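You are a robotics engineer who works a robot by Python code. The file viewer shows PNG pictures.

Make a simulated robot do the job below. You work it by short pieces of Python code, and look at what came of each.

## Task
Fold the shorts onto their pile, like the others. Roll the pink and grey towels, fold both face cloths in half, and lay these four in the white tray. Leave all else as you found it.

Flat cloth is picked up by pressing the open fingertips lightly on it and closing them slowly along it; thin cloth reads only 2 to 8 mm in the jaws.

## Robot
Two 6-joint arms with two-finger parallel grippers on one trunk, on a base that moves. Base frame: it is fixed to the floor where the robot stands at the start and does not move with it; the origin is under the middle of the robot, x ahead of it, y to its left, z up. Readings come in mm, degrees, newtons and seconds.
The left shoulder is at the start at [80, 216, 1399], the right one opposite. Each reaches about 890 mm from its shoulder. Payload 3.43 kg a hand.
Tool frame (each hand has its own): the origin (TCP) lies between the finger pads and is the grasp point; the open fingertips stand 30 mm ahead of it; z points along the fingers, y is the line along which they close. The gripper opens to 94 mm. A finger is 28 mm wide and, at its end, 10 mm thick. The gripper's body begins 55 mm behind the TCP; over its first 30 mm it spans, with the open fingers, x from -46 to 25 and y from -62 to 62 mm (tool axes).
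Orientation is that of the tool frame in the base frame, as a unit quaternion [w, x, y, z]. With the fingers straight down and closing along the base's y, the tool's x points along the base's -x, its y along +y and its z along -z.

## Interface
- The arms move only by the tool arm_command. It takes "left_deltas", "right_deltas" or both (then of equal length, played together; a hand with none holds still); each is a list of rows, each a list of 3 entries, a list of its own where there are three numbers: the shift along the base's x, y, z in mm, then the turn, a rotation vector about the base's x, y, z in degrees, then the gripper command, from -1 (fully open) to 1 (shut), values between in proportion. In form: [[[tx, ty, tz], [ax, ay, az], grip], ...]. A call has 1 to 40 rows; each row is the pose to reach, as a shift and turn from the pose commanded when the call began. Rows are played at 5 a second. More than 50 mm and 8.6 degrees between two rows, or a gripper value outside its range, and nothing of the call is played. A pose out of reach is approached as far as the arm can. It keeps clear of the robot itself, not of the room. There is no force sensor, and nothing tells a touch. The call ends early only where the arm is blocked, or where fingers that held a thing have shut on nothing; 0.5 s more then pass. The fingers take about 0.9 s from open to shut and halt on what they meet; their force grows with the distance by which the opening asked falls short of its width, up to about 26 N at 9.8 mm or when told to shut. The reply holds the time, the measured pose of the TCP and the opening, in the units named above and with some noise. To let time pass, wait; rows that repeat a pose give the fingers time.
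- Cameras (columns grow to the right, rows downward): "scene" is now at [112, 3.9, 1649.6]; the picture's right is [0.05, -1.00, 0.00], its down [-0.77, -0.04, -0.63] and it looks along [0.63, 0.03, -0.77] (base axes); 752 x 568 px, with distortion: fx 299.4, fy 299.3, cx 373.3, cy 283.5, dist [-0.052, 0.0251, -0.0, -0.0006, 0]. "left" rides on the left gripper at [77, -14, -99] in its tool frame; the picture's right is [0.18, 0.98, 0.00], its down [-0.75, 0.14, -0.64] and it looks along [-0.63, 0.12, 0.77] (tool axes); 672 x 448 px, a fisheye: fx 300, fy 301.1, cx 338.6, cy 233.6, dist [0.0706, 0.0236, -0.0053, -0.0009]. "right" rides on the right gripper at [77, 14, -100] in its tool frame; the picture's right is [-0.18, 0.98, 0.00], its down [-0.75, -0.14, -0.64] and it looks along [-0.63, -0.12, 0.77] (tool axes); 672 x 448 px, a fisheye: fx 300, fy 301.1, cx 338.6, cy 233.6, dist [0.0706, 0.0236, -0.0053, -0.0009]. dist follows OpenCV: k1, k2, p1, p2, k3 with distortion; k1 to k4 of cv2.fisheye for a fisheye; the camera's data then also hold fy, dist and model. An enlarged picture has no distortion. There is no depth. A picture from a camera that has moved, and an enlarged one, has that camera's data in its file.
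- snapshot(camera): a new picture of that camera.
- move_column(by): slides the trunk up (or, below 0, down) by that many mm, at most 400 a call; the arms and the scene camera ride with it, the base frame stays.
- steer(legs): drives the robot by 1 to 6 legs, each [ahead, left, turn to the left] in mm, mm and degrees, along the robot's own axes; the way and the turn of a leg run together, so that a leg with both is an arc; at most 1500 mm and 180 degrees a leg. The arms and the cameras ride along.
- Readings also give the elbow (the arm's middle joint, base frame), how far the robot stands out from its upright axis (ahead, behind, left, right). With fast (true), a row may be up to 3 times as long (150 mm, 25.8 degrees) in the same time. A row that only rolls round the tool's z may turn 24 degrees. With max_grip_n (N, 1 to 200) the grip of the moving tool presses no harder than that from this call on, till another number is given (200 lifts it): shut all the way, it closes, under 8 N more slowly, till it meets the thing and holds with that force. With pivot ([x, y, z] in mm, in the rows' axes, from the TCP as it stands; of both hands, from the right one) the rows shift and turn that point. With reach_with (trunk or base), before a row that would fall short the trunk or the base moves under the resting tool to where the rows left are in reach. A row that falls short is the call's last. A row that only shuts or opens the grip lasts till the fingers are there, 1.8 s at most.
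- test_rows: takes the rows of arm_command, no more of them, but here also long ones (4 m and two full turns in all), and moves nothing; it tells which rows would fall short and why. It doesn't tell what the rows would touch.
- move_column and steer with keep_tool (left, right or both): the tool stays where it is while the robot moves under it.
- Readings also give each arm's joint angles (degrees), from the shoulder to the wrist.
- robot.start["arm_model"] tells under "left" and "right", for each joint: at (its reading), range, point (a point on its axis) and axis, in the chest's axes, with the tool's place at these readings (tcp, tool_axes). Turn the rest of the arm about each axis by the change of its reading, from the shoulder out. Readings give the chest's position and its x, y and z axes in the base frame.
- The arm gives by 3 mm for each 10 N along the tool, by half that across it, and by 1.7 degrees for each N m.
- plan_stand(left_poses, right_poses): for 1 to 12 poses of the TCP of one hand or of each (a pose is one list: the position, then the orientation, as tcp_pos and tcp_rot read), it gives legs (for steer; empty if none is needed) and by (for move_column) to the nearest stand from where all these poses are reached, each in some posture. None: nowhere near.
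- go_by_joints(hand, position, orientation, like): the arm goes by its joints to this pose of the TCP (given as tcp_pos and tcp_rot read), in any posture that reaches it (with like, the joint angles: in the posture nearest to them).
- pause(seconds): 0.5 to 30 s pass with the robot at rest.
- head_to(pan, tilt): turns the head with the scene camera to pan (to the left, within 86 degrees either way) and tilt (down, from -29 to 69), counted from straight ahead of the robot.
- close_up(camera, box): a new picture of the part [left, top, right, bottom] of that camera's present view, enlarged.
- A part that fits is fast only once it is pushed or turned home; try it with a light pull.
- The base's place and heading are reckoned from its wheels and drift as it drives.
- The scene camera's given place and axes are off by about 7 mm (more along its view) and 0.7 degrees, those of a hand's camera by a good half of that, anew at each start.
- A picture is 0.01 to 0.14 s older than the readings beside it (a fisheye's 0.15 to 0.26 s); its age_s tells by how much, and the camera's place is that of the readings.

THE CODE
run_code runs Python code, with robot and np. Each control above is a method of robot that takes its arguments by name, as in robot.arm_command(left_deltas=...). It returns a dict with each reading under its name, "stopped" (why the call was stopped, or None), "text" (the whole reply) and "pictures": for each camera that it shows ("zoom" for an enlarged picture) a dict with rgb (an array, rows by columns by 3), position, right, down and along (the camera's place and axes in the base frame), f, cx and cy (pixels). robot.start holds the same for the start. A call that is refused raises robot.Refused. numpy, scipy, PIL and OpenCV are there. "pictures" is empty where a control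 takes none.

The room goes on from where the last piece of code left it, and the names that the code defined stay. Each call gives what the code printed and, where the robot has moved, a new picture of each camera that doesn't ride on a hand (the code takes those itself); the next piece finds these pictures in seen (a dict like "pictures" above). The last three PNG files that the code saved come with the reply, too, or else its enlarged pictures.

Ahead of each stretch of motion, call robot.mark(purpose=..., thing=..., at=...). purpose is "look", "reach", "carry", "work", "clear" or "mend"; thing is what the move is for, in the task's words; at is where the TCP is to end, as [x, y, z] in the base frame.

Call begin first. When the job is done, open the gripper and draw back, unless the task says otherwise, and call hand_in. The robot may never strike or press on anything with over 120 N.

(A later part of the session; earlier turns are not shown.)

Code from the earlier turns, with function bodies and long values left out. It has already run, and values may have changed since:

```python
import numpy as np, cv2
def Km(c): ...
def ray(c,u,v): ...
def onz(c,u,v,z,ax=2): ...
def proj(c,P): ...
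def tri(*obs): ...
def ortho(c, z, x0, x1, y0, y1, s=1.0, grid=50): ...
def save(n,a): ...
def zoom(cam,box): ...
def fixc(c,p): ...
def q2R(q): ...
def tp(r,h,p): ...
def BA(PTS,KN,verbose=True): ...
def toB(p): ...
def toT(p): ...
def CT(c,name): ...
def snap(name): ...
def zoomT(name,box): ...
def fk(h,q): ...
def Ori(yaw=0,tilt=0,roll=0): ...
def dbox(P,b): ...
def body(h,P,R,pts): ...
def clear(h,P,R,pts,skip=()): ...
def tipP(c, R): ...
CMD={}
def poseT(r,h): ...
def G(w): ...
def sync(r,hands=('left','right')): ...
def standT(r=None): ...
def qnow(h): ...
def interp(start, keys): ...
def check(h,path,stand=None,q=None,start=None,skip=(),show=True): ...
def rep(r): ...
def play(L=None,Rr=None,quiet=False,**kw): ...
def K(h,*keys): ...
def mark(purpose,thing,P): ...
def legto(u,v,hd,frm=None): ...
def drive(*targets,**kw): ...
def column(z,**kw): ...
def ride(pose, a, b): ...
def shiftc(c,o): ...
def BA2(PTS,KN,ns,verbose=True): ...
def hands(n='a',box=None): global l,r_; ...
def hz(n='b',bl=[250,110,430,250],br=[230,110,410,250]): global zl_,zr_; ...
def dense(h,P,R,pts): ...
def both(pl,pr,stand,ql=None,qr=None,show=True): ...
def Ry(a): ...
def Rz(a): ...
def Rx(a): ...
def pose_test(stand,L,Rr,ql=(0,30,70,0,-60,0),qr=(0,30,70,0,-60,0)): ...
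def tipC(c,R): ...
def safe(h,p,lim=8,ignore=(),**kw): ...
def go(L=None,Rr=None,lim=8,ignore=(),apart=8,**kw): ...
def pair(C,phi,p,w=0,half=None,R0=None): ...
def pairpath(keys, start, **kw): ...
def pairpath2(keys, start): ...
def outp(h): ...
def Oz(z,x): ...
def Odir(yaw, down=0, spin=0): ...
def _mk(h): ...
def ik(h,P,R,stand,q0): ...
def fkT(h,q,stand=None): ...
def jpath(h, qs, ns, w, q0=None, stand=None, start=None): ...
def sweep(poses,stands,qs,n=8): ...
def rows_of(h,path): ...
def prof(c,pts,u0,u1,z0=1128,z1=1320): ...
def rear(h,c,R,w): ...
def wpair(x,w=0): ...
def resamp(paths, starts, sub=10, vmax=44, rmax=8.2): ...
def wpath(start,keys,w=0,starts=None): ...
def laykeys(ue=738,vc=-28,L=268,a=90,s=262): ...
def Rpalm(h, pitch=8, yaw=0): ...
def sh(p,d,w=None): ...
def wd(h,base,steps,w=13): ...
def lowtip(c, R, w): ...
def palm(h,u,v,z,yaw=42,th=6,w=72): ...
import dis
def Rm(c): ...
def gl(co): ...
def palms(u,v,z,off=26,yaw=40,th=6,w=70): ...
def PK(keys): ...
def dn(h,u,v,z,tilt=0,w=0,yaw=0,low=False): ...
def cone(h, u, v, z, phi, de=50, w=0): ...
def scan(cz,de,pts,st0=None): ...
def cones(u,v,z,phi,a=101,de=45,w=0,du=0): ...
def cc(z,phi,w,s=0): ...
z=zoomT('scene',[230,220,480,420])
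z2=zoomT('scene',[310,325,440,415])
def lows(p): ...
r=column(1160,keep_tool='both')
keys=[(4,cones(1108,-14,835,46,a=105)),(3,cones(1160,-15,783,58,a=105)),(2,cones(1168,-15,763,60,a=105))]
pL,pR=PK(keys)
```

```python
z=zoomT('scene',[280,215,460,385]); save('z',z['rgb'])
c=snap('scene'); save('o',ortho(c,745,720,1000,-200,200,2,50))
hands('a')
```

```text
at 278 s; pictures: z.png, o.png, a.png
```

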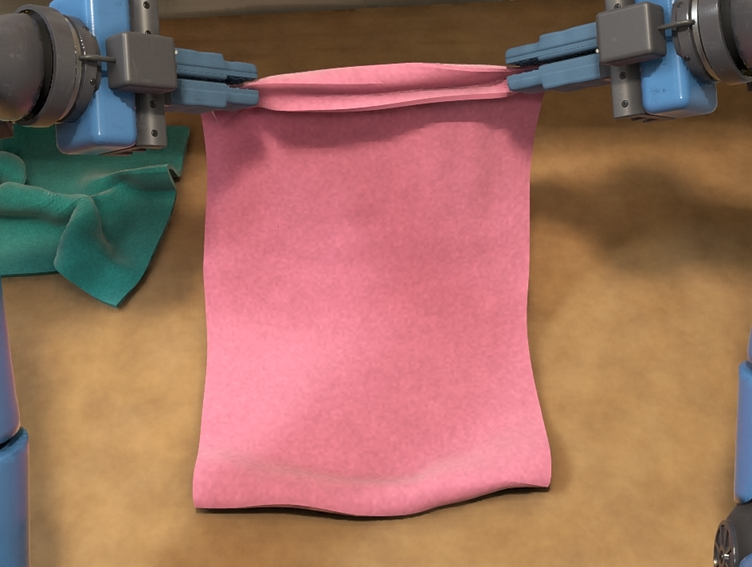

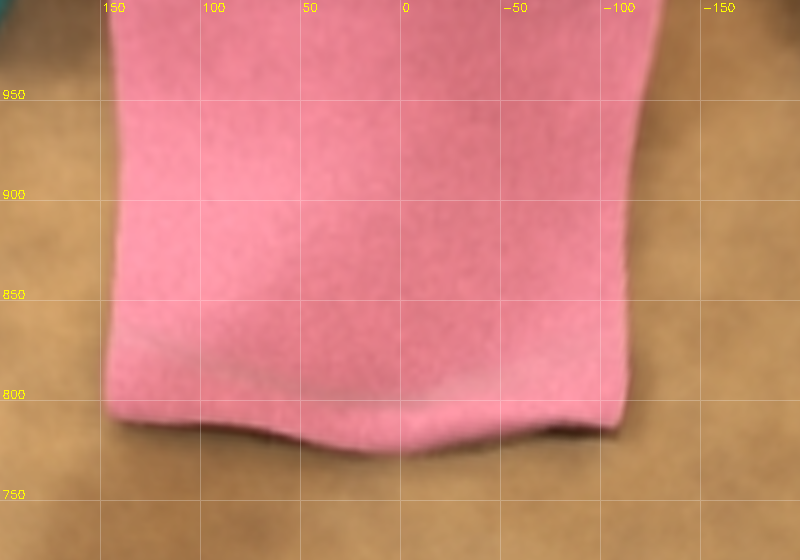

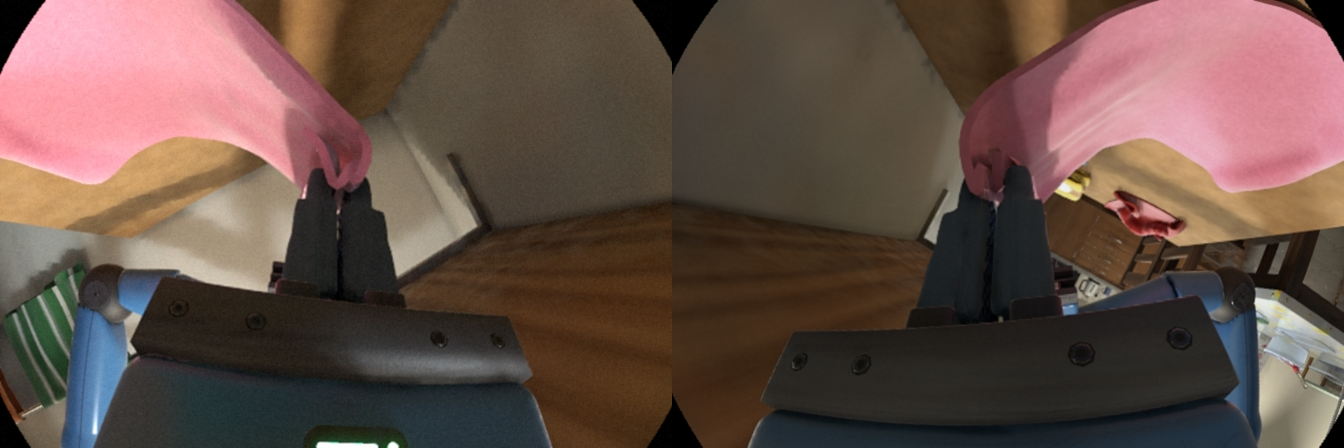

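```python
keys=[(4,cones(1100,-12,836,50,a=105)),(3,cones(1153,-13,788,68,a=105)),(2,cones(1152,-13,764.5,60,a=105))]
pL,pR=PK(keys)
print([lows(p) for p in pL[-4:]])
r=go(pL,pR,lim=-6)
hands('a'); z=zoomT('scene',[300,215,440,320]); save('z',z['rgb'])
hz('zz',[240,60,440,240],[240,60,440,240])
```

```text
[array([790.8, 792.7, 778.8, 821.2]), array([777.9, 778.3, 759.3, 804.4]), array([764.8, 766.2, 750.5, 793.9]), array([754.8, 757.2, 745.1, 786.4])]
left 9 rows step 36 6.0 short [] 
  q end [  -0.   31.   63.   61.  -54. -137.] min [  -0.   26.   63.   45.  -91. -144.] max [  0.  31. 104.  65. -51. -89.] dq 13.0 
  near [((-4, 8), ('body', 'table'))]
right 9 rows step 36 6.0 short [] 
  q end [  10.   33.   59.   65.  -62. -144.] min [  10.   28.   59.   52.  -97. -150.] max [ 11.  33. 102.  70. -60. -95.] dq 12.0 
  near [((-4, 8), ('body', 'table'))]
  arms apart (173, 0)
left [1127.8  104.4  778.1] err [ 0.3 -0.3 -0.5] rot 0.3 w 6.5 q [  -0.   31.   62.   61.  -53. -137.]
right [1128.  -130.3  778.1] err [ 0.5  0.4 -0.5] rot 0.4 w 7.4 q [  10.   32.   59.   66.  -62. -144.]
stand [ 385.8   36.5   -0.2 1161.6] t 279.9 stopped None
at 280 s; pictures: scene, a.png, z.png, zz.png
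```

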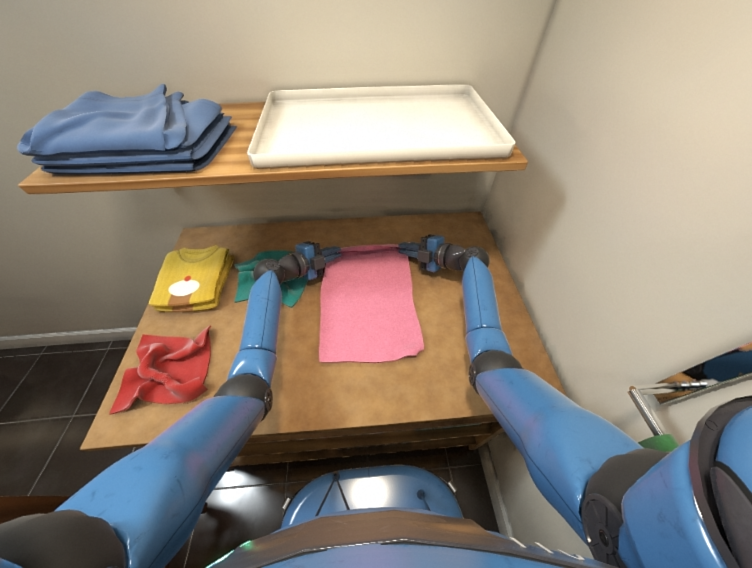

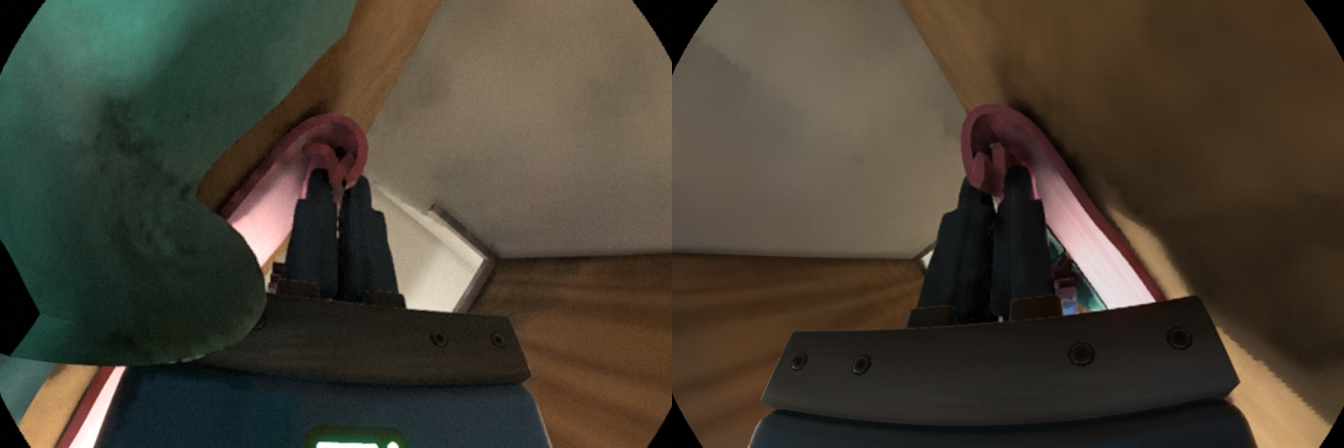

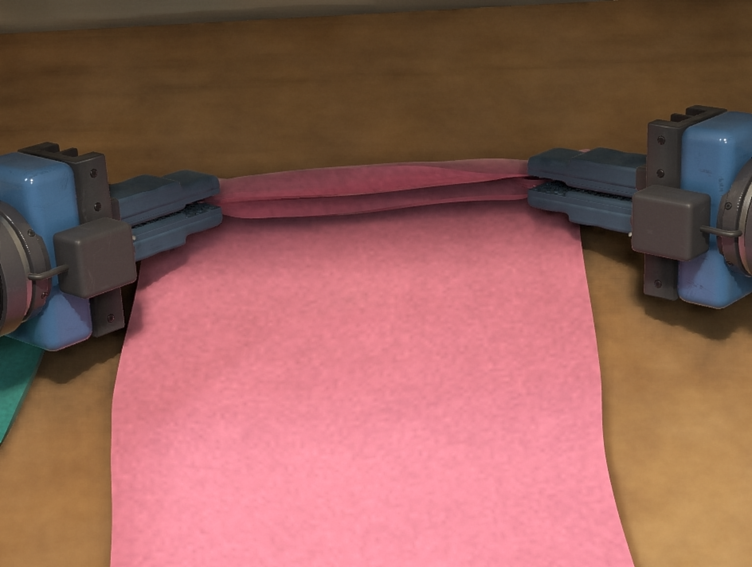

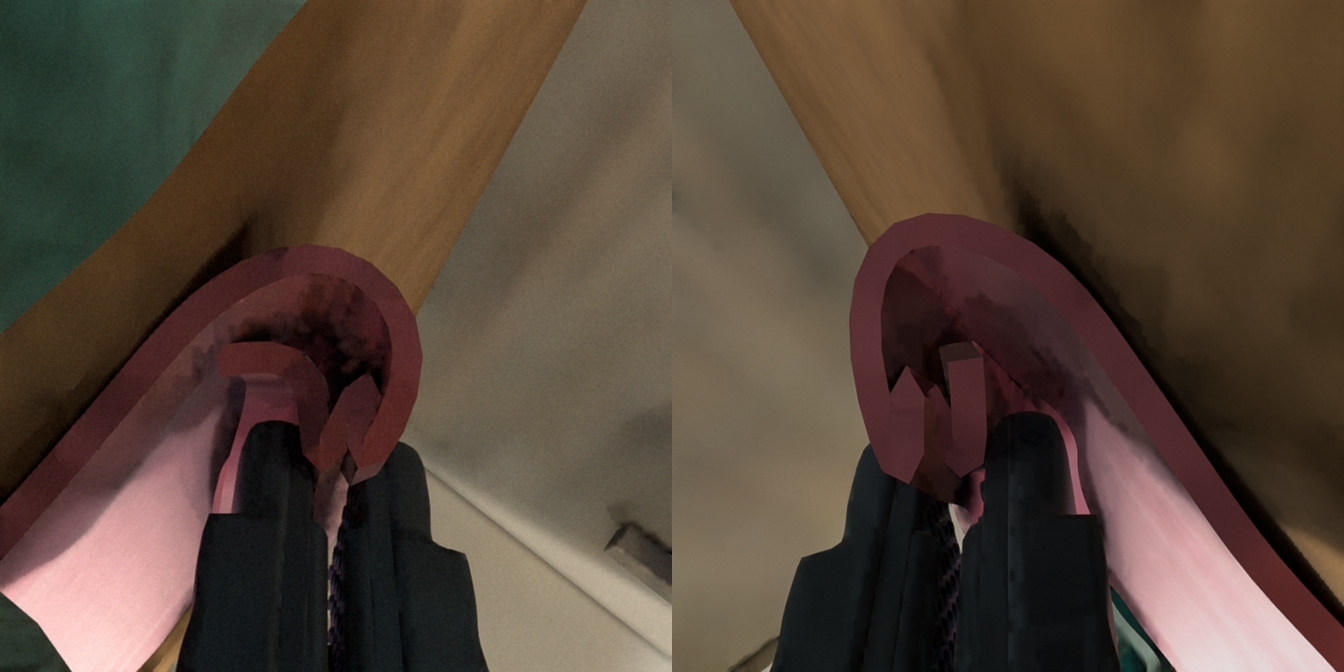

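```python
keys=[(1,cones(1152,-13,765,60,a=105.5,w=14)),(1,cones(1151,-13,766,60,a=108,w=22)),(2,cones(1147,-13,769,60,a=124,w=24)),(2,cones(1142,-13,780,62,a=150,w=26))]
pL,pR=PK(keys)
mark('clear','pink towel',pL[-1][0])
r=go(pL,pR,lim=-6)
hands('a'); z=zoomT('scene',[300,215,440,320]); save('z',z['rgb'])
hz('zz',[240,30,440,210],[240,30,440,210])
```

```text
left 6 rows step 16 1.0 short [] 
  q end [   5.   28.   68.   62.  -59. -138.] min [   0.   28.   63.   61.  -59. -138.] max [   5.   31.   68.   62.  -54. -136.] dq 2.0 
  near [((-4, 0), ('body', 'table'))]
right 6 rows step 16 1.0 short [] 
  q end [  15.   32.   62.   67.  -67. -146.] min [  10.   32.   59.   65.  -67. -146.] max [  15.   33.   62.   67.  -62. -144.] dq 2.0 
  near [((-4, 0), ('body', 'table'))]
  arms apart (175, 0)
left [1117.2  151.3  792.4] err [ 0.2  1.6 -0.9] rot 0.2 w 25.7 q [   5.   29.   68.   63.  -59. -138.]
right [1117.6 -176.7  792.6] err [ 0.5 -1.  -0.7] rot 0.1 w 25.4 q [  15.   32.   62.   67.  -67. -146.]
stand [ 385.4   36.5   -0.2 1161.6] t 282.2 stopped None
at 282 s; pictures: scene, a.png, z.png, zz.png
```

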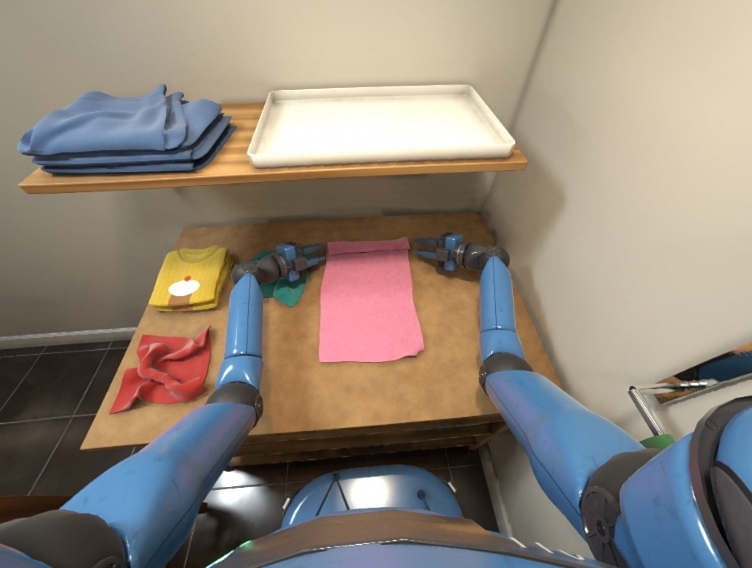

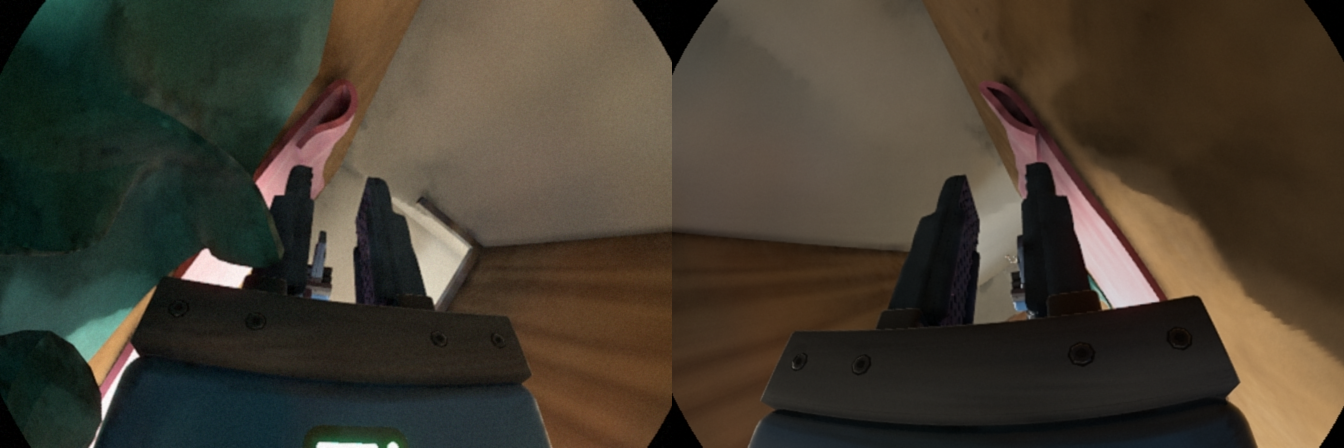

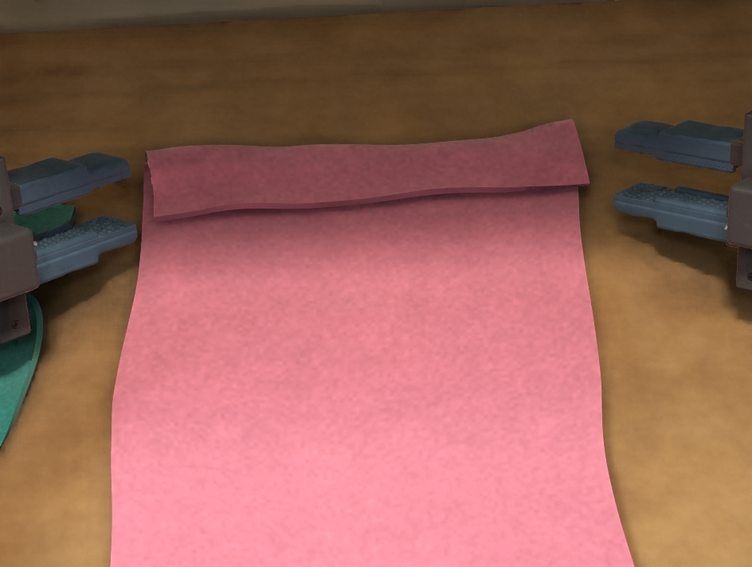

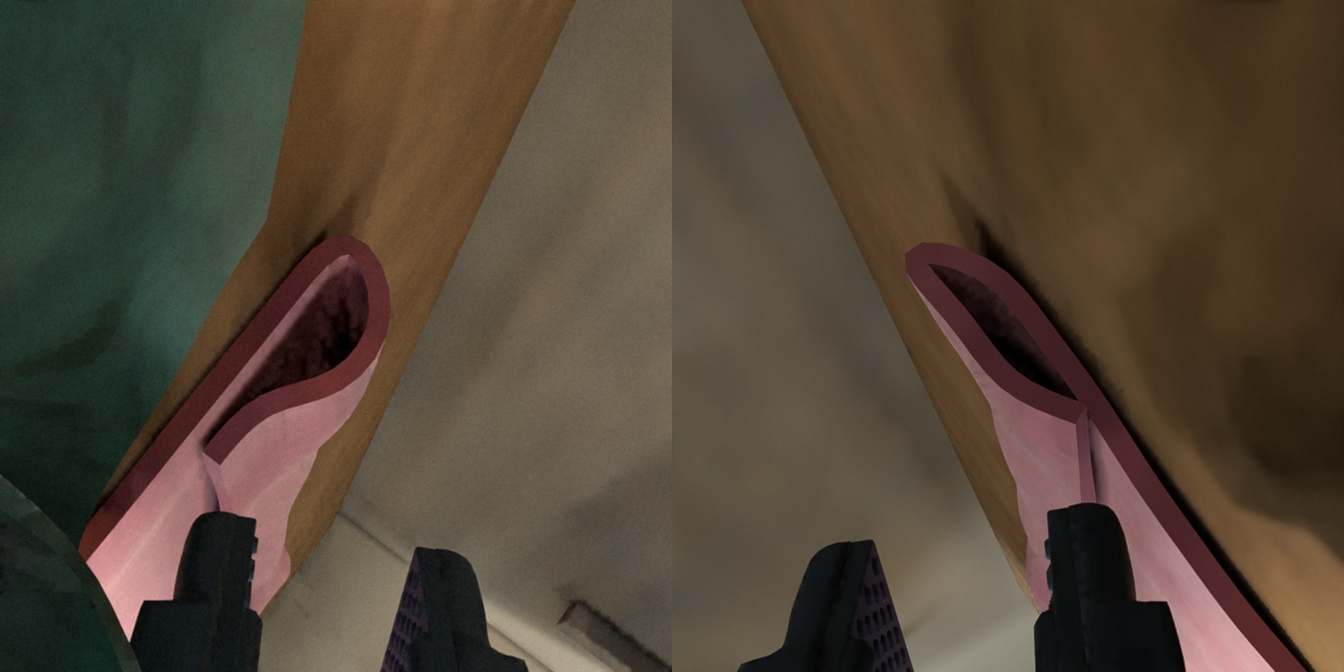

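```python
print('L edge corner',tri((zl_,212,456),(z,154,219)))
print('R edge corner',tri((zr_,1082-672,410),(z,590,186)))
print('L bulb',tri((zl_,372,255),(z,148,152)))
print('R bulb',tri((zr_,912-672,250),(z,571,120)))
for px in [(160,219),(220,212),(280,208),(340,205),(400,200),(470,194),(530,190),(585,188)]: print('edge',onz(z,*px,746))
for px in [(160,150),(220,146),(280,145),(340,144),(400,144),(470,139),(530,128),(568,120)]: print('bulb',onz(z,*px,757))
c=snap('scene'); save('o',ortho(c,745,760,1240,-200,200,1.6,50))
```

```text
L edge corner (array([1151.7,  115.9,  747.2]), [1.5, 1.5])
R edge corner (array([1157. , -139.6,  745.7]), [0.6, 0.6])
L bulb (array([1203.6,  119.5,  749.2]), [0.4, 0.4])
R bulb (array([1205.9, -135.2,  752.2]), [0.1, 0.1])
edge [1150.5  112.4  746. ]
edge [1153.2   77.8  746. ]
edge [1153.4   43.   746. ]
edge [1152.9    8.1  746. ]
edge [1154.  -27.  746.]
edge [1155.3  -68.3  746. ]
edge [1155.6 -103.7  746. ]
edge [1154.5 -136.1  746. ]
bulb [1196.   111.3  757. ]
bulb [1196.4   76.   757. ]
bulb [1194.2   40.7  757. ]
bulb [1192.1    5.3  757. ]
bulb [1189.1  -30.1  757. ]
bulb [1189.8  -71.8  757. ]
bulb [1196.1 -108.6  757. ]
bulb [1201.  -132.3  757. ]
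at 282 s; pictures: o.png
```

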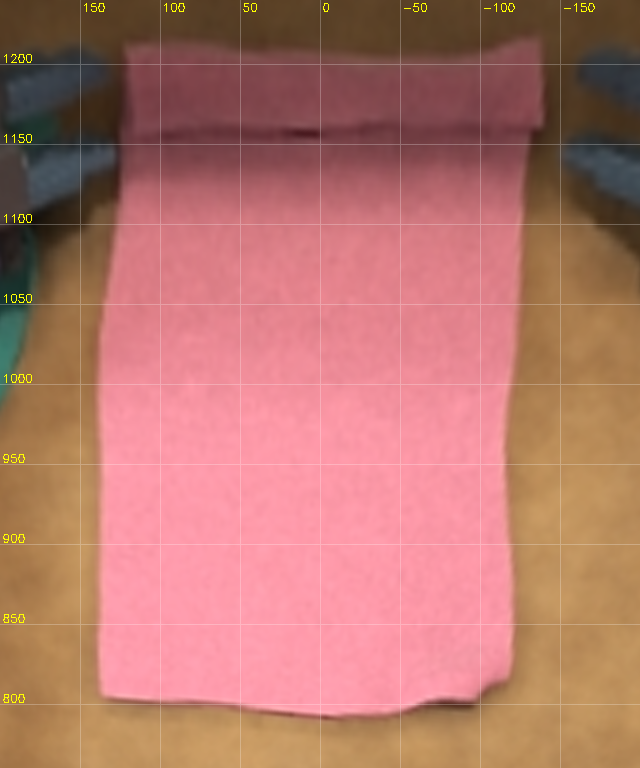

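```python
txt=robot.start['text']; import re
i=txt.lower().find('trunk'); print([m for m in re.findall(r'[^.\n]*(?:trunk|column)[^.\n]*\.',r['text'])][:6])
for su,cz in ((385,1160),(400,1100),(400,1050),(400,1000)):
  st=(su,36.5,-0.2,cz)
  for de in (45,60,75):
    o=[]
    for h,sg in (('left',1),('right',-1)):
      for u,ph in ((1176,0),(1176,8),(1130,5),(1090,5)):
        p=cone(h,u,-10+sg*62,745,ph,de); rr=ik(h,p[0],p[1],st,np.array([0,30,70,50,-70,-100.]))
        o.append('%d/%d'%(rr[0][2],rr[1]))
    print(su,cz,de,o)
```

```text
['trunk travel left (down, up): [-492.']
385 1160 45 ['13/67', '13/45', '13/10', '44/0', '13/69', '13/47', '13/12', '43/0']
385 1160 60 ['13/61', '13/34', '13/1', '50/0', '13/57', '13/30', '24/0', '52/0']
385 1160 75 ['13/65', '13/36', '13/3', '48/0', '13/54', '13/24', '30/0', '55/0']
400 1100 45 ['13/36', '13/13', '41/0', '61/0', '13/38', '13/15', '40/0', '60/0']
400 1100 60 ['13/32', '13/5', '46/0', '63/0', '13/28', '13/0', '48/0', '65/0']
400 1100 75 ['13/38', '13/8', '43/0', '61/0', '13/26', '24/0', '50/0', '67/0']
400 1050 45 ['13/25', '13/1', '49/0', '66/0', '13/27', '13/3', '47/0', '65/0']
400 1050 60 ['13/24', '24/0', '51/0', '67/0', '13/19', '30/0', '53/0', '69/0']
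400 1050 75 ['13/31', '13/0', '47/0', '65/0', '13/19', '33/0', '54/0', '70/0']
400 1000 45 ['13/17', '27/0', '53/0', '69/0', '13/19', '24/0', '52/0', '68/0']
400 1000 60 ['13/19', '31/0', '53/0', '69/0', '13/14', '35/0', '56/0', '71/2']
400 1000 75 ['13/28', '23/0', '50/0', '66/0', '13/15', '37/0', '56/0', '71/17']
at 282 s; pictures: none, as the robot has not moved
```

```python
def strad(h,un,v,zn,phi,D,ga=0,de=45):
    # near finger: its pad corner at (un,v), its lowest point at zn; D = gap in the u-z plane
    sg=1 if h=='left' else -1
    R=Ry(-phi)@Odir(-sg*(90-ga),de,180); w=min(94,D/np.cos(np.radians(ga)))
    s=-np.sign(R[0,1]) if abs(R[0,1])>0.2 else -np.sign(R[2,1])
    P=np.array([un,v,0.])-R@np.array([12.5,s*w/2,30])
    low=min((P+R@np.array(c))[2] for c in [(x,s*(w/2+y),30) for x in (-12.5,12.5) for y in (0,10)]+[(x,s*(w/2+15),10) for x in (-14,14)])
    P[2]+=zn-low
    return [P,R,w]
def strads(un,vc,zn,phi,D,ga=0,de=45,a=56): return strad('left',un,vc+a,zn,phi,D,ga,de),strad('right',un,vc-a,zn,phi,D,ga,de)
def fartip(p):
    P,R,w=p; s=np.sign(R[0,1]) if abs(R[0,1])>0.2 else np.sign(R[2,1]); return np.round(P+R@np.array([12.5,s*w/2,30]),1)
for cz in (1160,1120,1090):
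  st=(*standT()[:3],cz)
  for ga,de in ((22,45),(28,45),(34,42),(30,55)):
    o=[]
    for k,h in enumerate(('left','right')):
        p=strads(1146,-11,746,0,66,ga,de)[k]; rr=ik(h,p[0],p[1],st,np.array([0,30,70,50,-70,-100.]))
        o.append((np.round(rr[0]).astype(int).tolist(),round(float(rr[1]))))
    print(cz,ga,de,o,fartip(p),lows(p))
```

```text
1160 22 45 [([-4, 63, 14, 46, -63, -80], 14), ([4, 64, 14, 46, -68, -86], 16)] [1212.   -93.7  746. ] [745.6 759.1 797.3 791.6]
1160 28 45 [([-4, 63, 14, 45, -58, -76], 0), ([4, 63, 14, 46, -64, -82], 1)] [1212.  -102.1  746. ] [745.6 759.1 797.3 791.6]
1160 34 42 [([-4, 51, 36, 42, -61, -64], 0), ([4, 52, 35, 45, -66, -71], 0)] [1212.  -111.5  746. ] [745.6 758.3 793.6 784.4]
1160 30 55 [([-7, 65, 14, 32, -61, -64], 6), ([1, 65, 14, 34, -65, -72], 3)] [1212.  -105.1  746. ] [745.7 761.5 808.5 814.7]
1120 22 45 [([-4, 67, 14, 44, -65, -78], 2), ([4, 67, 14, 45, -71, -84], 3)] [1212.   -93.7  746. ] [745.6 759.1 797.3 791.6]
1120 28 45 [([-4, 57, 34, 40, -69, -65], 0), ([4, 57, 34, 42, -74, -72], 0)] [1212.  -102.1  746. ] [745.6 759.1 797.3 791.6]
1120 34 42 [([-4, 50, 46, 39, -67, -58], 0), ([4, 51, 45, 43, -72, -65], 0)] [1212.  -111.5  746. ] [745.6 758.3 793.6 784.4]
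1120 30 55 [([-7, 63, 27, 29, -69, -59], 0), ([1, 61, 31, 31, -75, -65], 0)] [1212.  -105.1  746. ] [745.7 761.5 808.5 814.7]
1090 22 45 [([-4, 62, 28, 42, -72, -70], 0), ([4, 63, 27, 44, -77, -77], 0)] [1212.   -93.7  746. ] [745.6 759.1 797.3 791.6]
1090 28 45 [([-4, 56, 41, 39, -73, -61], 0), ([4, 56, 40, 41, -78, -68], 0)] [1212.  -102.1  746. ] [745.6 759.1 797.3 791.6]
1090 34 42 [([-4, 50, 51, 38, -71, -55], 0), ([4, 51, 50, 42, -76, -62], 0)] [1212.  -111.5  746. ] [745.6 758.3 793.6 784.4]
1090 30 55 [([-7, 61, 34, 28, -75, -55], 0), ([1, 60, 37, 31, -80, -62], 0)] [1212.  -105.1  746. ] [745.7 761.5 808.5 814.7]
at 282 s; pictures: none, as the robot has not moved
```

```python
keys=[(2,strads(1135,-11,782,48,46,8,45,a=125)),(5,strads(1142,-11,778,12,66,28,43,a=60)),(2,strads(1143,-11,760,2,68,33,43,a=44)),(1,strads(1144,-11,746,0,67,33,43,a=44)),
      (2,strads(1156,-11,745.7,0,50,31,43,a=48)),(2,strads(1168,-11,745.7,4,35,28,43,a=53))]
pL,pR=PK(keys)
print([ (fartip(p)[0],lows(p)[0]) for p in pL])
mark('work','pink towel',pL[-1][0])
r=go(pL,pR,lim=-3)
hands('a'); z=zoomT('scene',[300,205,440,310]); save('z',z['rgb'])
```

```text
[(np.float64(1157.2), np.float64(774.8)), (np.float64(1165.8), np.float64(781.7)), (np.float64(1174.4), np.float64(780.2)), (np.float64(1183.9), np.float64(778.9)), (np.float64(1193.2), np.float64(778.0)), (np.float64(1201.1), np.float64(777.6)), (np.float64(1206.6), np.float64(777.6)), (np.float64(1209.6), np.float64(770.8)), (np.float64(1211.0), np.float64(759.6)), (np.float64(1211.0), np.float64(745.6)), (np.float64(1208.6), np.float64(745.4)), (np.float64(1206.0), np.float64(745.3)), (np.float64(1204.6), np.float64(744.9)), (np.float64(1202.9), np.float64(745.3))]
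left 14 rows step 24 8.1 short [] 
  q end [ -5.  58.  22.  47. -57. -77.] min [  -5.   30.   22.   40.  -64. -125.] max [  4.  58.  71.  58. -57. -62.] dq 11.0 
  near [((27, 13), ('cam', 'table')), ((33, 0), ('body', 'table'))]
right 14 rows step 25 8.1 short [] 
  q end [  3.  58.  22.  49. -63. -84.] min [   3.   33.   22.   43.  -70. -132.] max [ 13.  58.  67.  63. -63. -69.] dq 11.0 
  near [((27, 13), ('cam', 'table')), ((33, 0), ('body', 'table'))]
  arms apart (89, 13)
left [1177.5   65.1  775.4] err [ 0.3  1.9 -1.2] rot 0.1 w 38.8 q [ -5.  58.  21.  47. -56. -78.]
right [1177.4  -86.2  775.7] err [ 0.3 -1.1 -0.9] rot 0.5 w 39.4 q [  3.  57.  24.  48. -63. -82.]
stand [ 385.5   36.5   -0.2 1161.1] t 285.4 stopped None
at 285 s; pictures: scene, a.png, z.png
```

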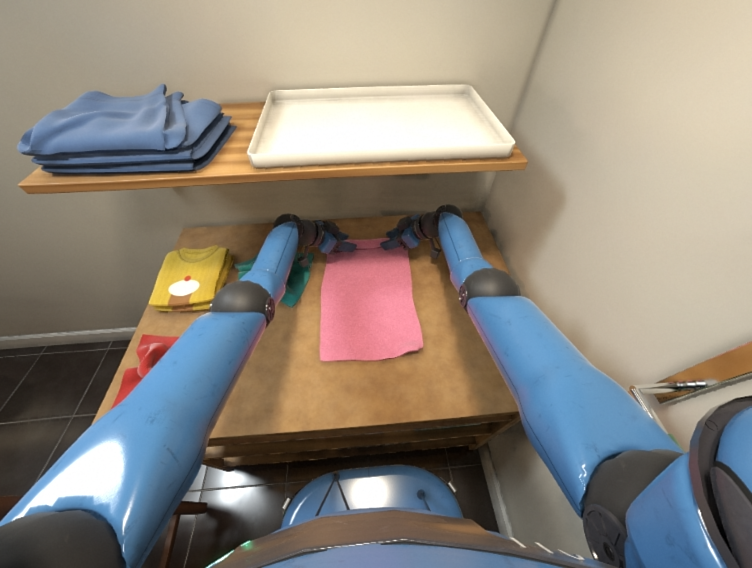

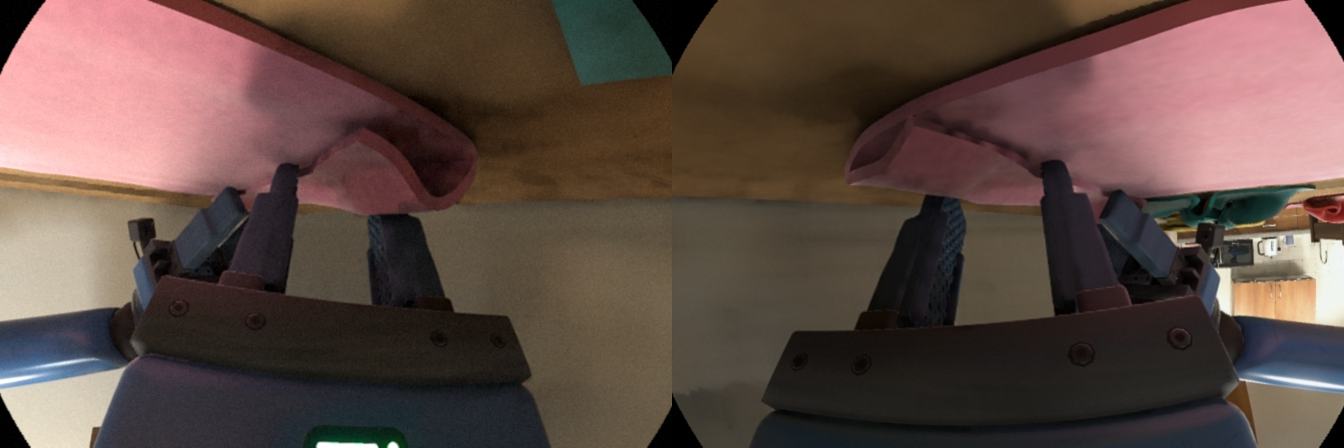

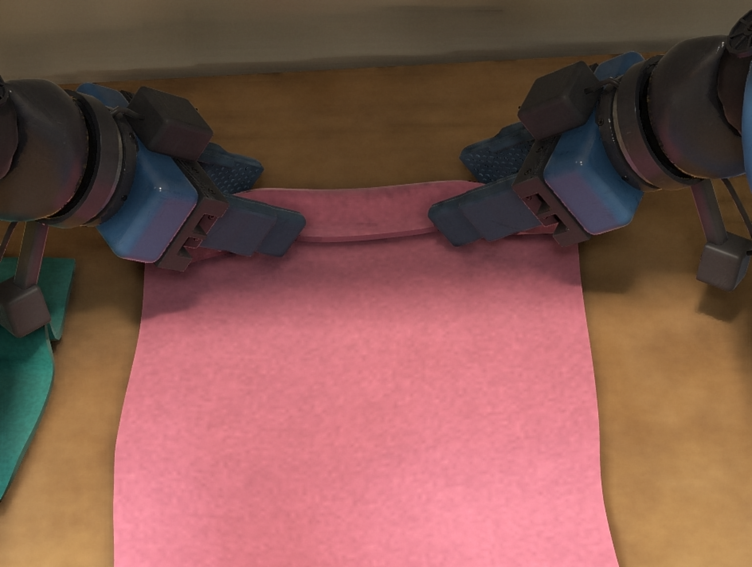

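```python
hz('zz',[260,90,500,260],[160,90,410,260])
for px in [(310,241),(365,240),(420,236)]: print('edge',onz(z,*px,747))
for px in [(280,189),(365,187),(450,181)]: print('crest',onz(z,*px,765))
for h in ('left','right'): print(fartip(CMD[h]))
```

```text
edge [1167.5   24.7  747. ]
edge [1165.6   -7.5  747. ]
edge [1166.1  -40.   747. ]
crest [1193.7   40.2  765. ]
crest [1191.2   -9.7  765. ]
crest [1192.  -60.  765.]
[1202.9   60.6  748.8]
[1202.9  -82.6  748.8]
at 285 s; pictures: zz.png
```

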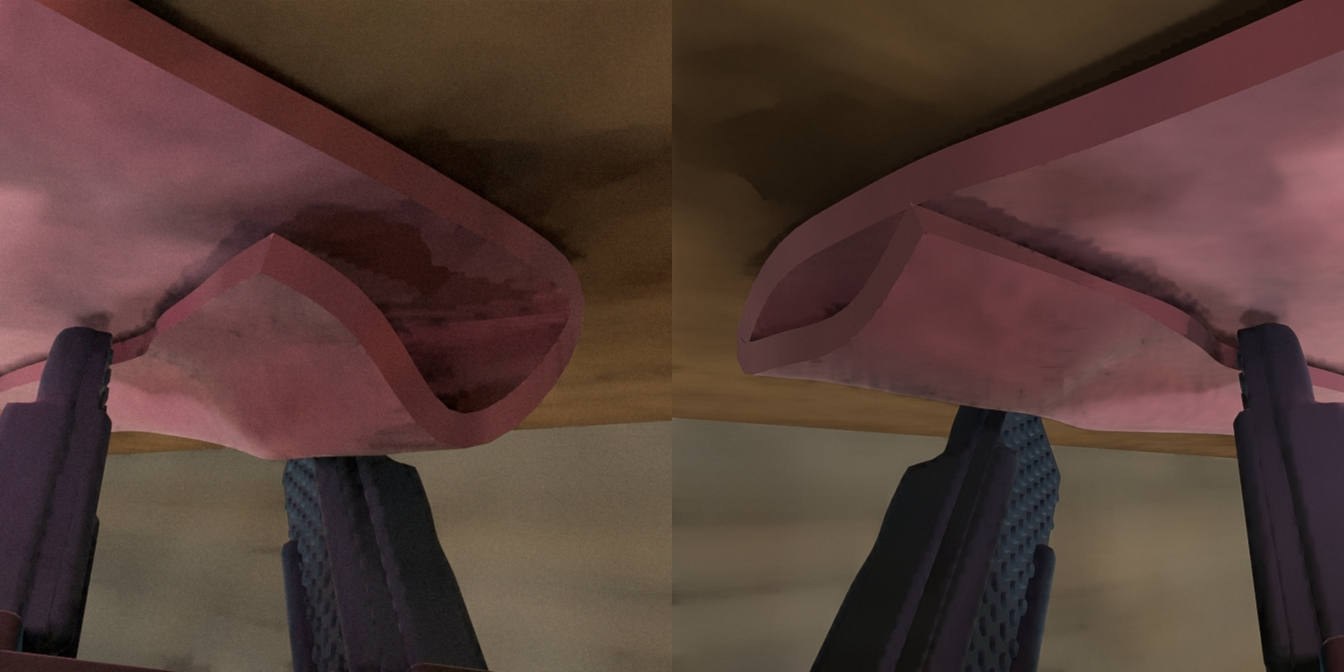

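```python
keys=[(2,strads(1168,-11,746.3,15,29,25,43,a=55)),(3,strads(1166,-11,746.3,34,20,16,44,a=58))]
pL,pR=PK(keys)
print([ (fartip(p)[[0,2]].tolist(),lows(p)[0]) for p in pL])
r=go(pL,pR,lim=-3)
hz('zz',[220,70,480,270],[200,70,460,270]); z=zoomT('scene',[300,205,440,310]); save('z',z['rgb'])
```

```text
[([1199.7, 752.9], np.float64(745.7)), ([1196.0, 756.2], np.float64(745.9)), ([1192.0, 758.7], np.float64(745.3)), ([1187.5, 760.9], np.float64(745.3)), ([1182.6, 762.9], np.float64(745.9))]
left 5 rows step 5 6.9 short [] 
  q end [  -5.   39.   52.   53.  -53. -102.] min [  -5.   39.   35.   46.  -58. -102.] max [ -5.  51.  52.  53. -53. -78.] dq 8.0 
  near [((-1, 4), ('cam', 'table'))]
right 5 rows step 5 6.9 short [] 
  q end [   4.   40.   51.   57.  -61. -109.] min [   3.   40.   34.   49.  -64. -109.] max [  4.  51.  51.  57. -61. -85.] dq 8.0 
  near [((-1, 4), ('cam', 'table'))]
  arms apart (86, 4)
left [1154.6   64.   779.8] err [-0.1  1.7 -0.2] rot 0.4 w 21.1 q [  -5.   39.   52.   53.  -53. -102.]
right [1155.3  -85.4  779.7] err [ 0.6 -1.2 -0.3] rot 0.3 w 18.3 q [   5.   40.   52.   57.  -61. -109.]
stand [ 385.3   36.5   -0.2 1161.1] t 286.9 stopped None
at 287 s; pictures: scene, zz.png, z.png
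```

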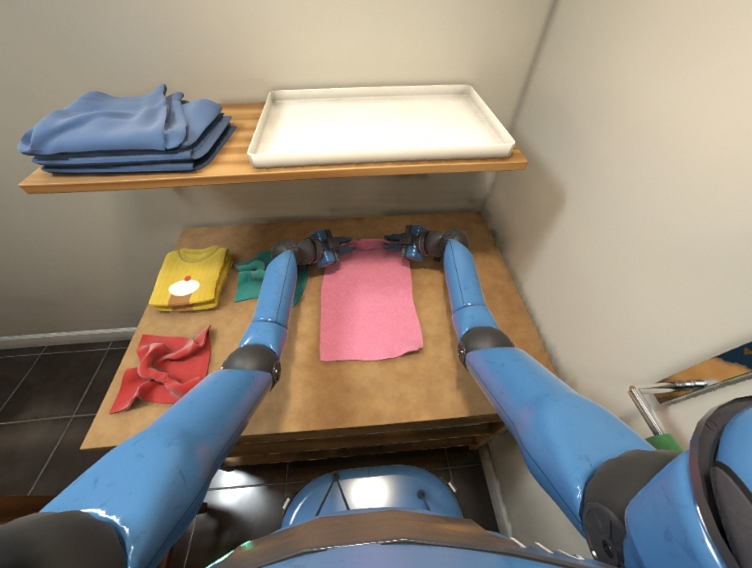

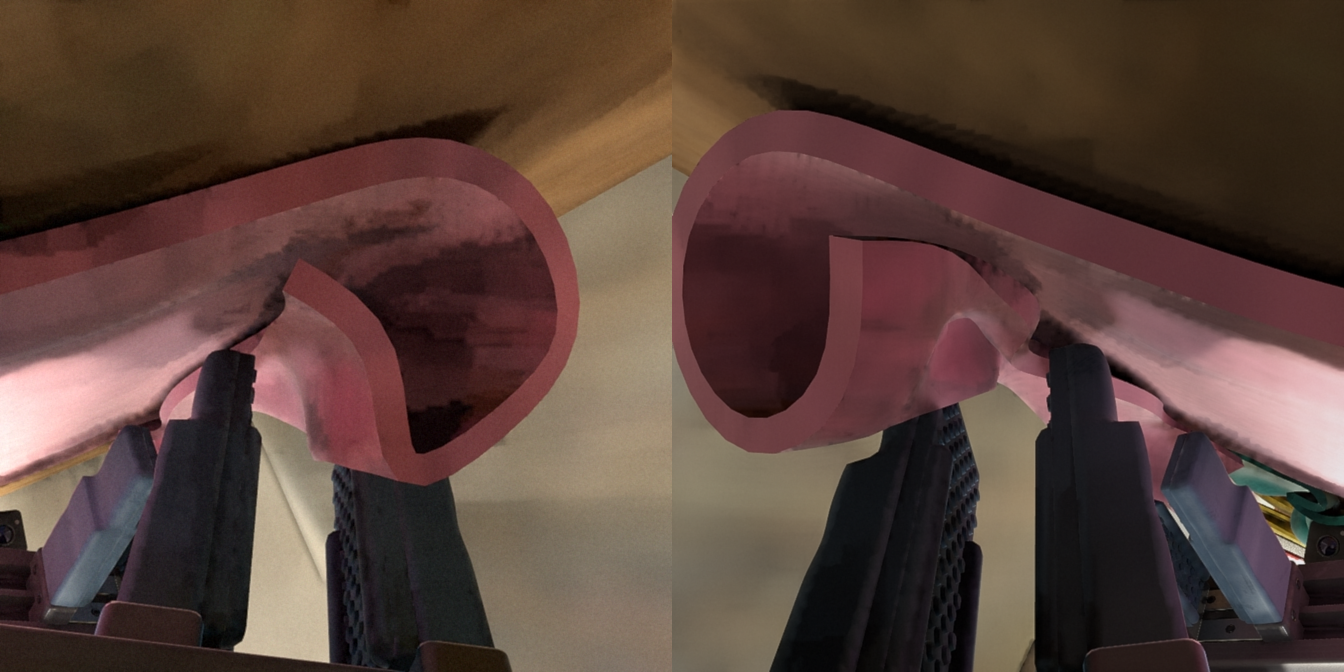

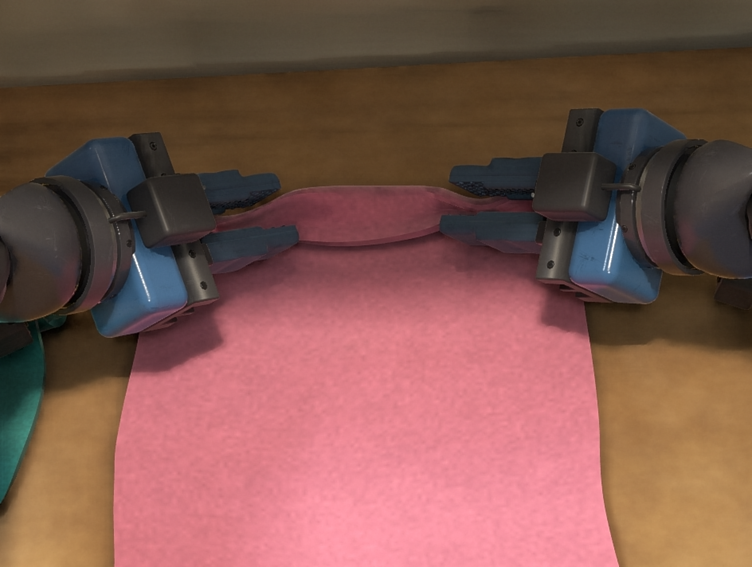

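```python
def sect(c,v,u0,u1,z0=730,z1=800,s=8):
    import cv2
    us=np.arange(u0,u1,1/s); zs=np.arange(z1,z0,-1/s)
    U,Z=np.meshgrid(us,zs); P=np.stack([U,np.full_like(U,v),Z],-1).reshape(-1,3)
    px=np.array(proj(c,P)).reshape(*U.shape,2).astype(np.float32)
    im=cv2.remap(np.ascontiguousarray(c['rgb']),px[...,0],px[...,1],cv2.INTER_LINEAR).copy()
    for u in range(int(np.ceil(u0/10)*10),int(u1),10):
        x=int((u-u0)*s); cv2.line(im,(x,0),(x,12),(255,255,255),1)
        if u%20==0: cv2.putText(im,str(u),(x-16,26),0,0.4,(255,255,0),1)
    for zz in range(int(np.ceil(z0/10)*10),int(z1),10):
        y=int((z1-zz)*s); cv2.line(im,(0,y),(12,y),(255,255,255),1); cv2.putText(im,str(zz),(14,y+4),0,0.4,(255,255,0),1)
    y=int((z1-740)*s); im[y:y+1,::4]=255
    return im
hz('zz',[200,50,520,290],[160,50,480,290])
save('sec',np.hstack([sect(zl_,117,1140,1225),sect(zr_,-137,1140,1225)]))
```

```text
at 287 s; pictures: zz.png, sec.png
```

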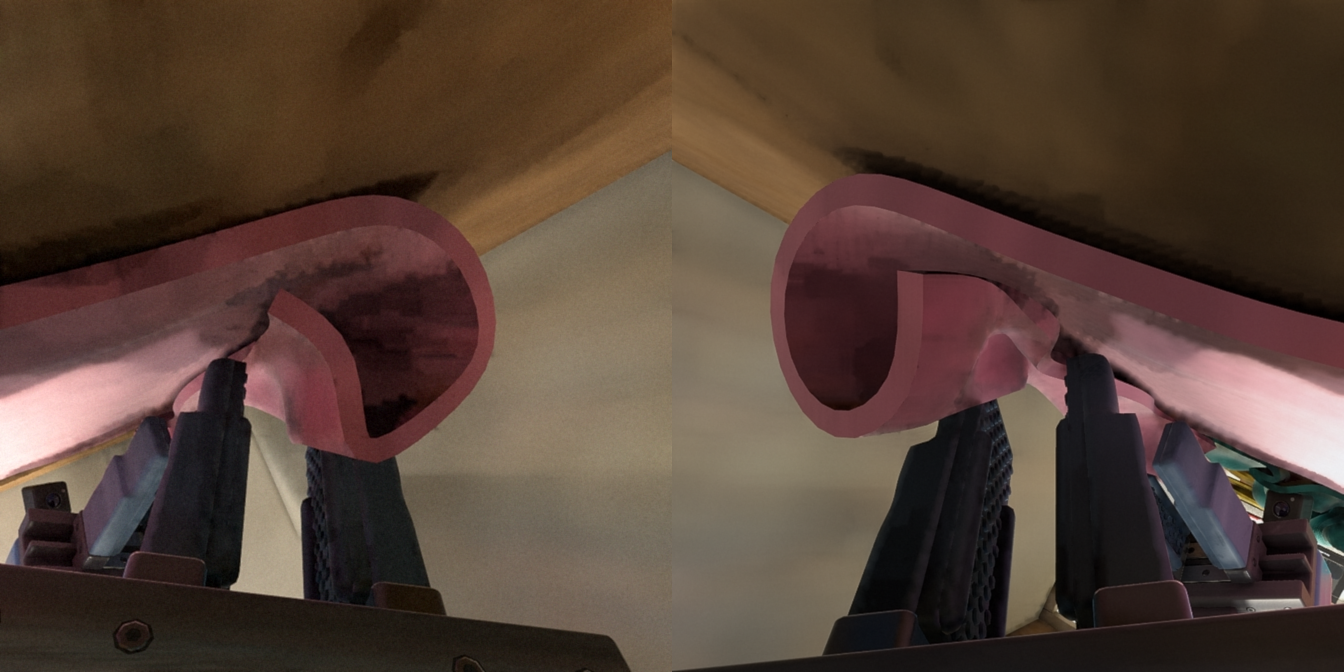

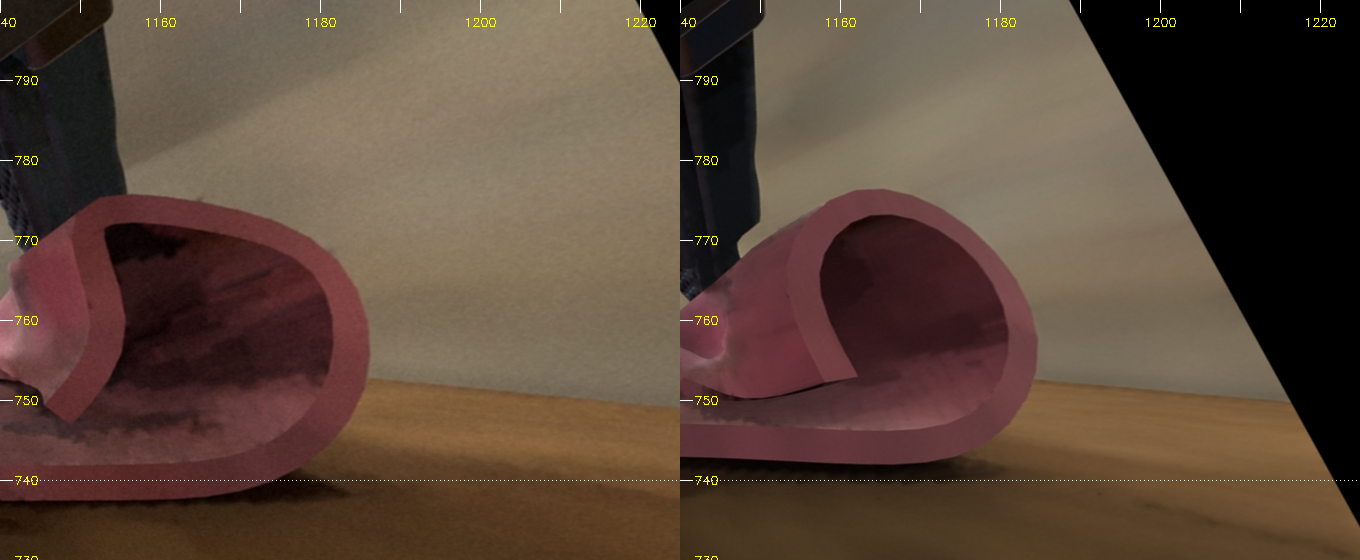

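```python
def byfar(uf,zf,phi,D,ga=12,de=45,a=60,vc=-11):
    out=[]
    for h,sg in (('left',1),('right',-1)):
        p=strad(h,0,0,0,phi,D,ga,de); f_=fartip(p)
        out.append([p[0]+np.array([uf,vc+sg*a,zf])-f_,p[1],p[2]])
    return out
print(fartip(CMD['left']),fartip(CMD['right']))
keys=[(2,byfar(1176,767,30,30,14,44,a=64)),(3,byfar(1158,769,24,42,12,45,a=64))]
pL,pR=PK(keys)
print([ (fartip(p)[[0,2]].tolist(),lows(p)[[0,3]].tolist()) for p in pL])
r=go(pL,pR,lim=-3)
hz('zz',[200,50,520,290],[160,50,480,290]); z=zoomT('scene',[300,205,440,310]); save('z',z['rgb'])
save('sec',np.hstack([sect(zl_,117,1120,1205),sect(zr_,-137,1120,1205)]))
```

```text
[1182.6   52.7  762.9] [1182.6  -74.7  762.9]
[([1179.7, 765.2], [746.5, 776.3]), ([1176.0, 767.0], [746.7, 780.2]), ([1171.0, 768.0], [747.1, 783.9]), ([1164.9, 768.7], [747.4, 787.4]), ([1158.0, 769.0], [747.5, 790.5])]
left 5 rows step 8 2.2 short [] 
  q end [ -5.  38.  59.  45. -67. -90.] min [  -5.   38.   53.   45.  -67. -100.] max [ -4.  40.  59.  52. -56. -90.] dq 3.0 
  near [((5, 0), ('cam', 'table'))]
right 5 rows step 8 2.2 short [] 
  q end [  4.  39.  59.  49. -73. -97.] min [   4.   39.   52.   49.  -73. -107.] max [  4.  40.  59.  55. -63. -97.] dq 3.0 
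  near [((5, 0), ('cam', 'table'))]
  arms apart (83, 4)
left [1124.5   62.6  785.7] err [ 0.3  1.9 -1.1] rot 0.5 w 43.1 q [ -5.  39.  59.  45. -67. -90.]
right [1125.1  -84.   785.5] err [ 0.9 -1.3 -1.3] rot 0.4 w 43.4 q [  4.  38.  59.  49. -73. -97.]
stand [ 385.7   36.5   -0.2 1161.1] t 288.4 stopped None
at 289 s; pictures: scene, zz.png, z.png, sec.png
```

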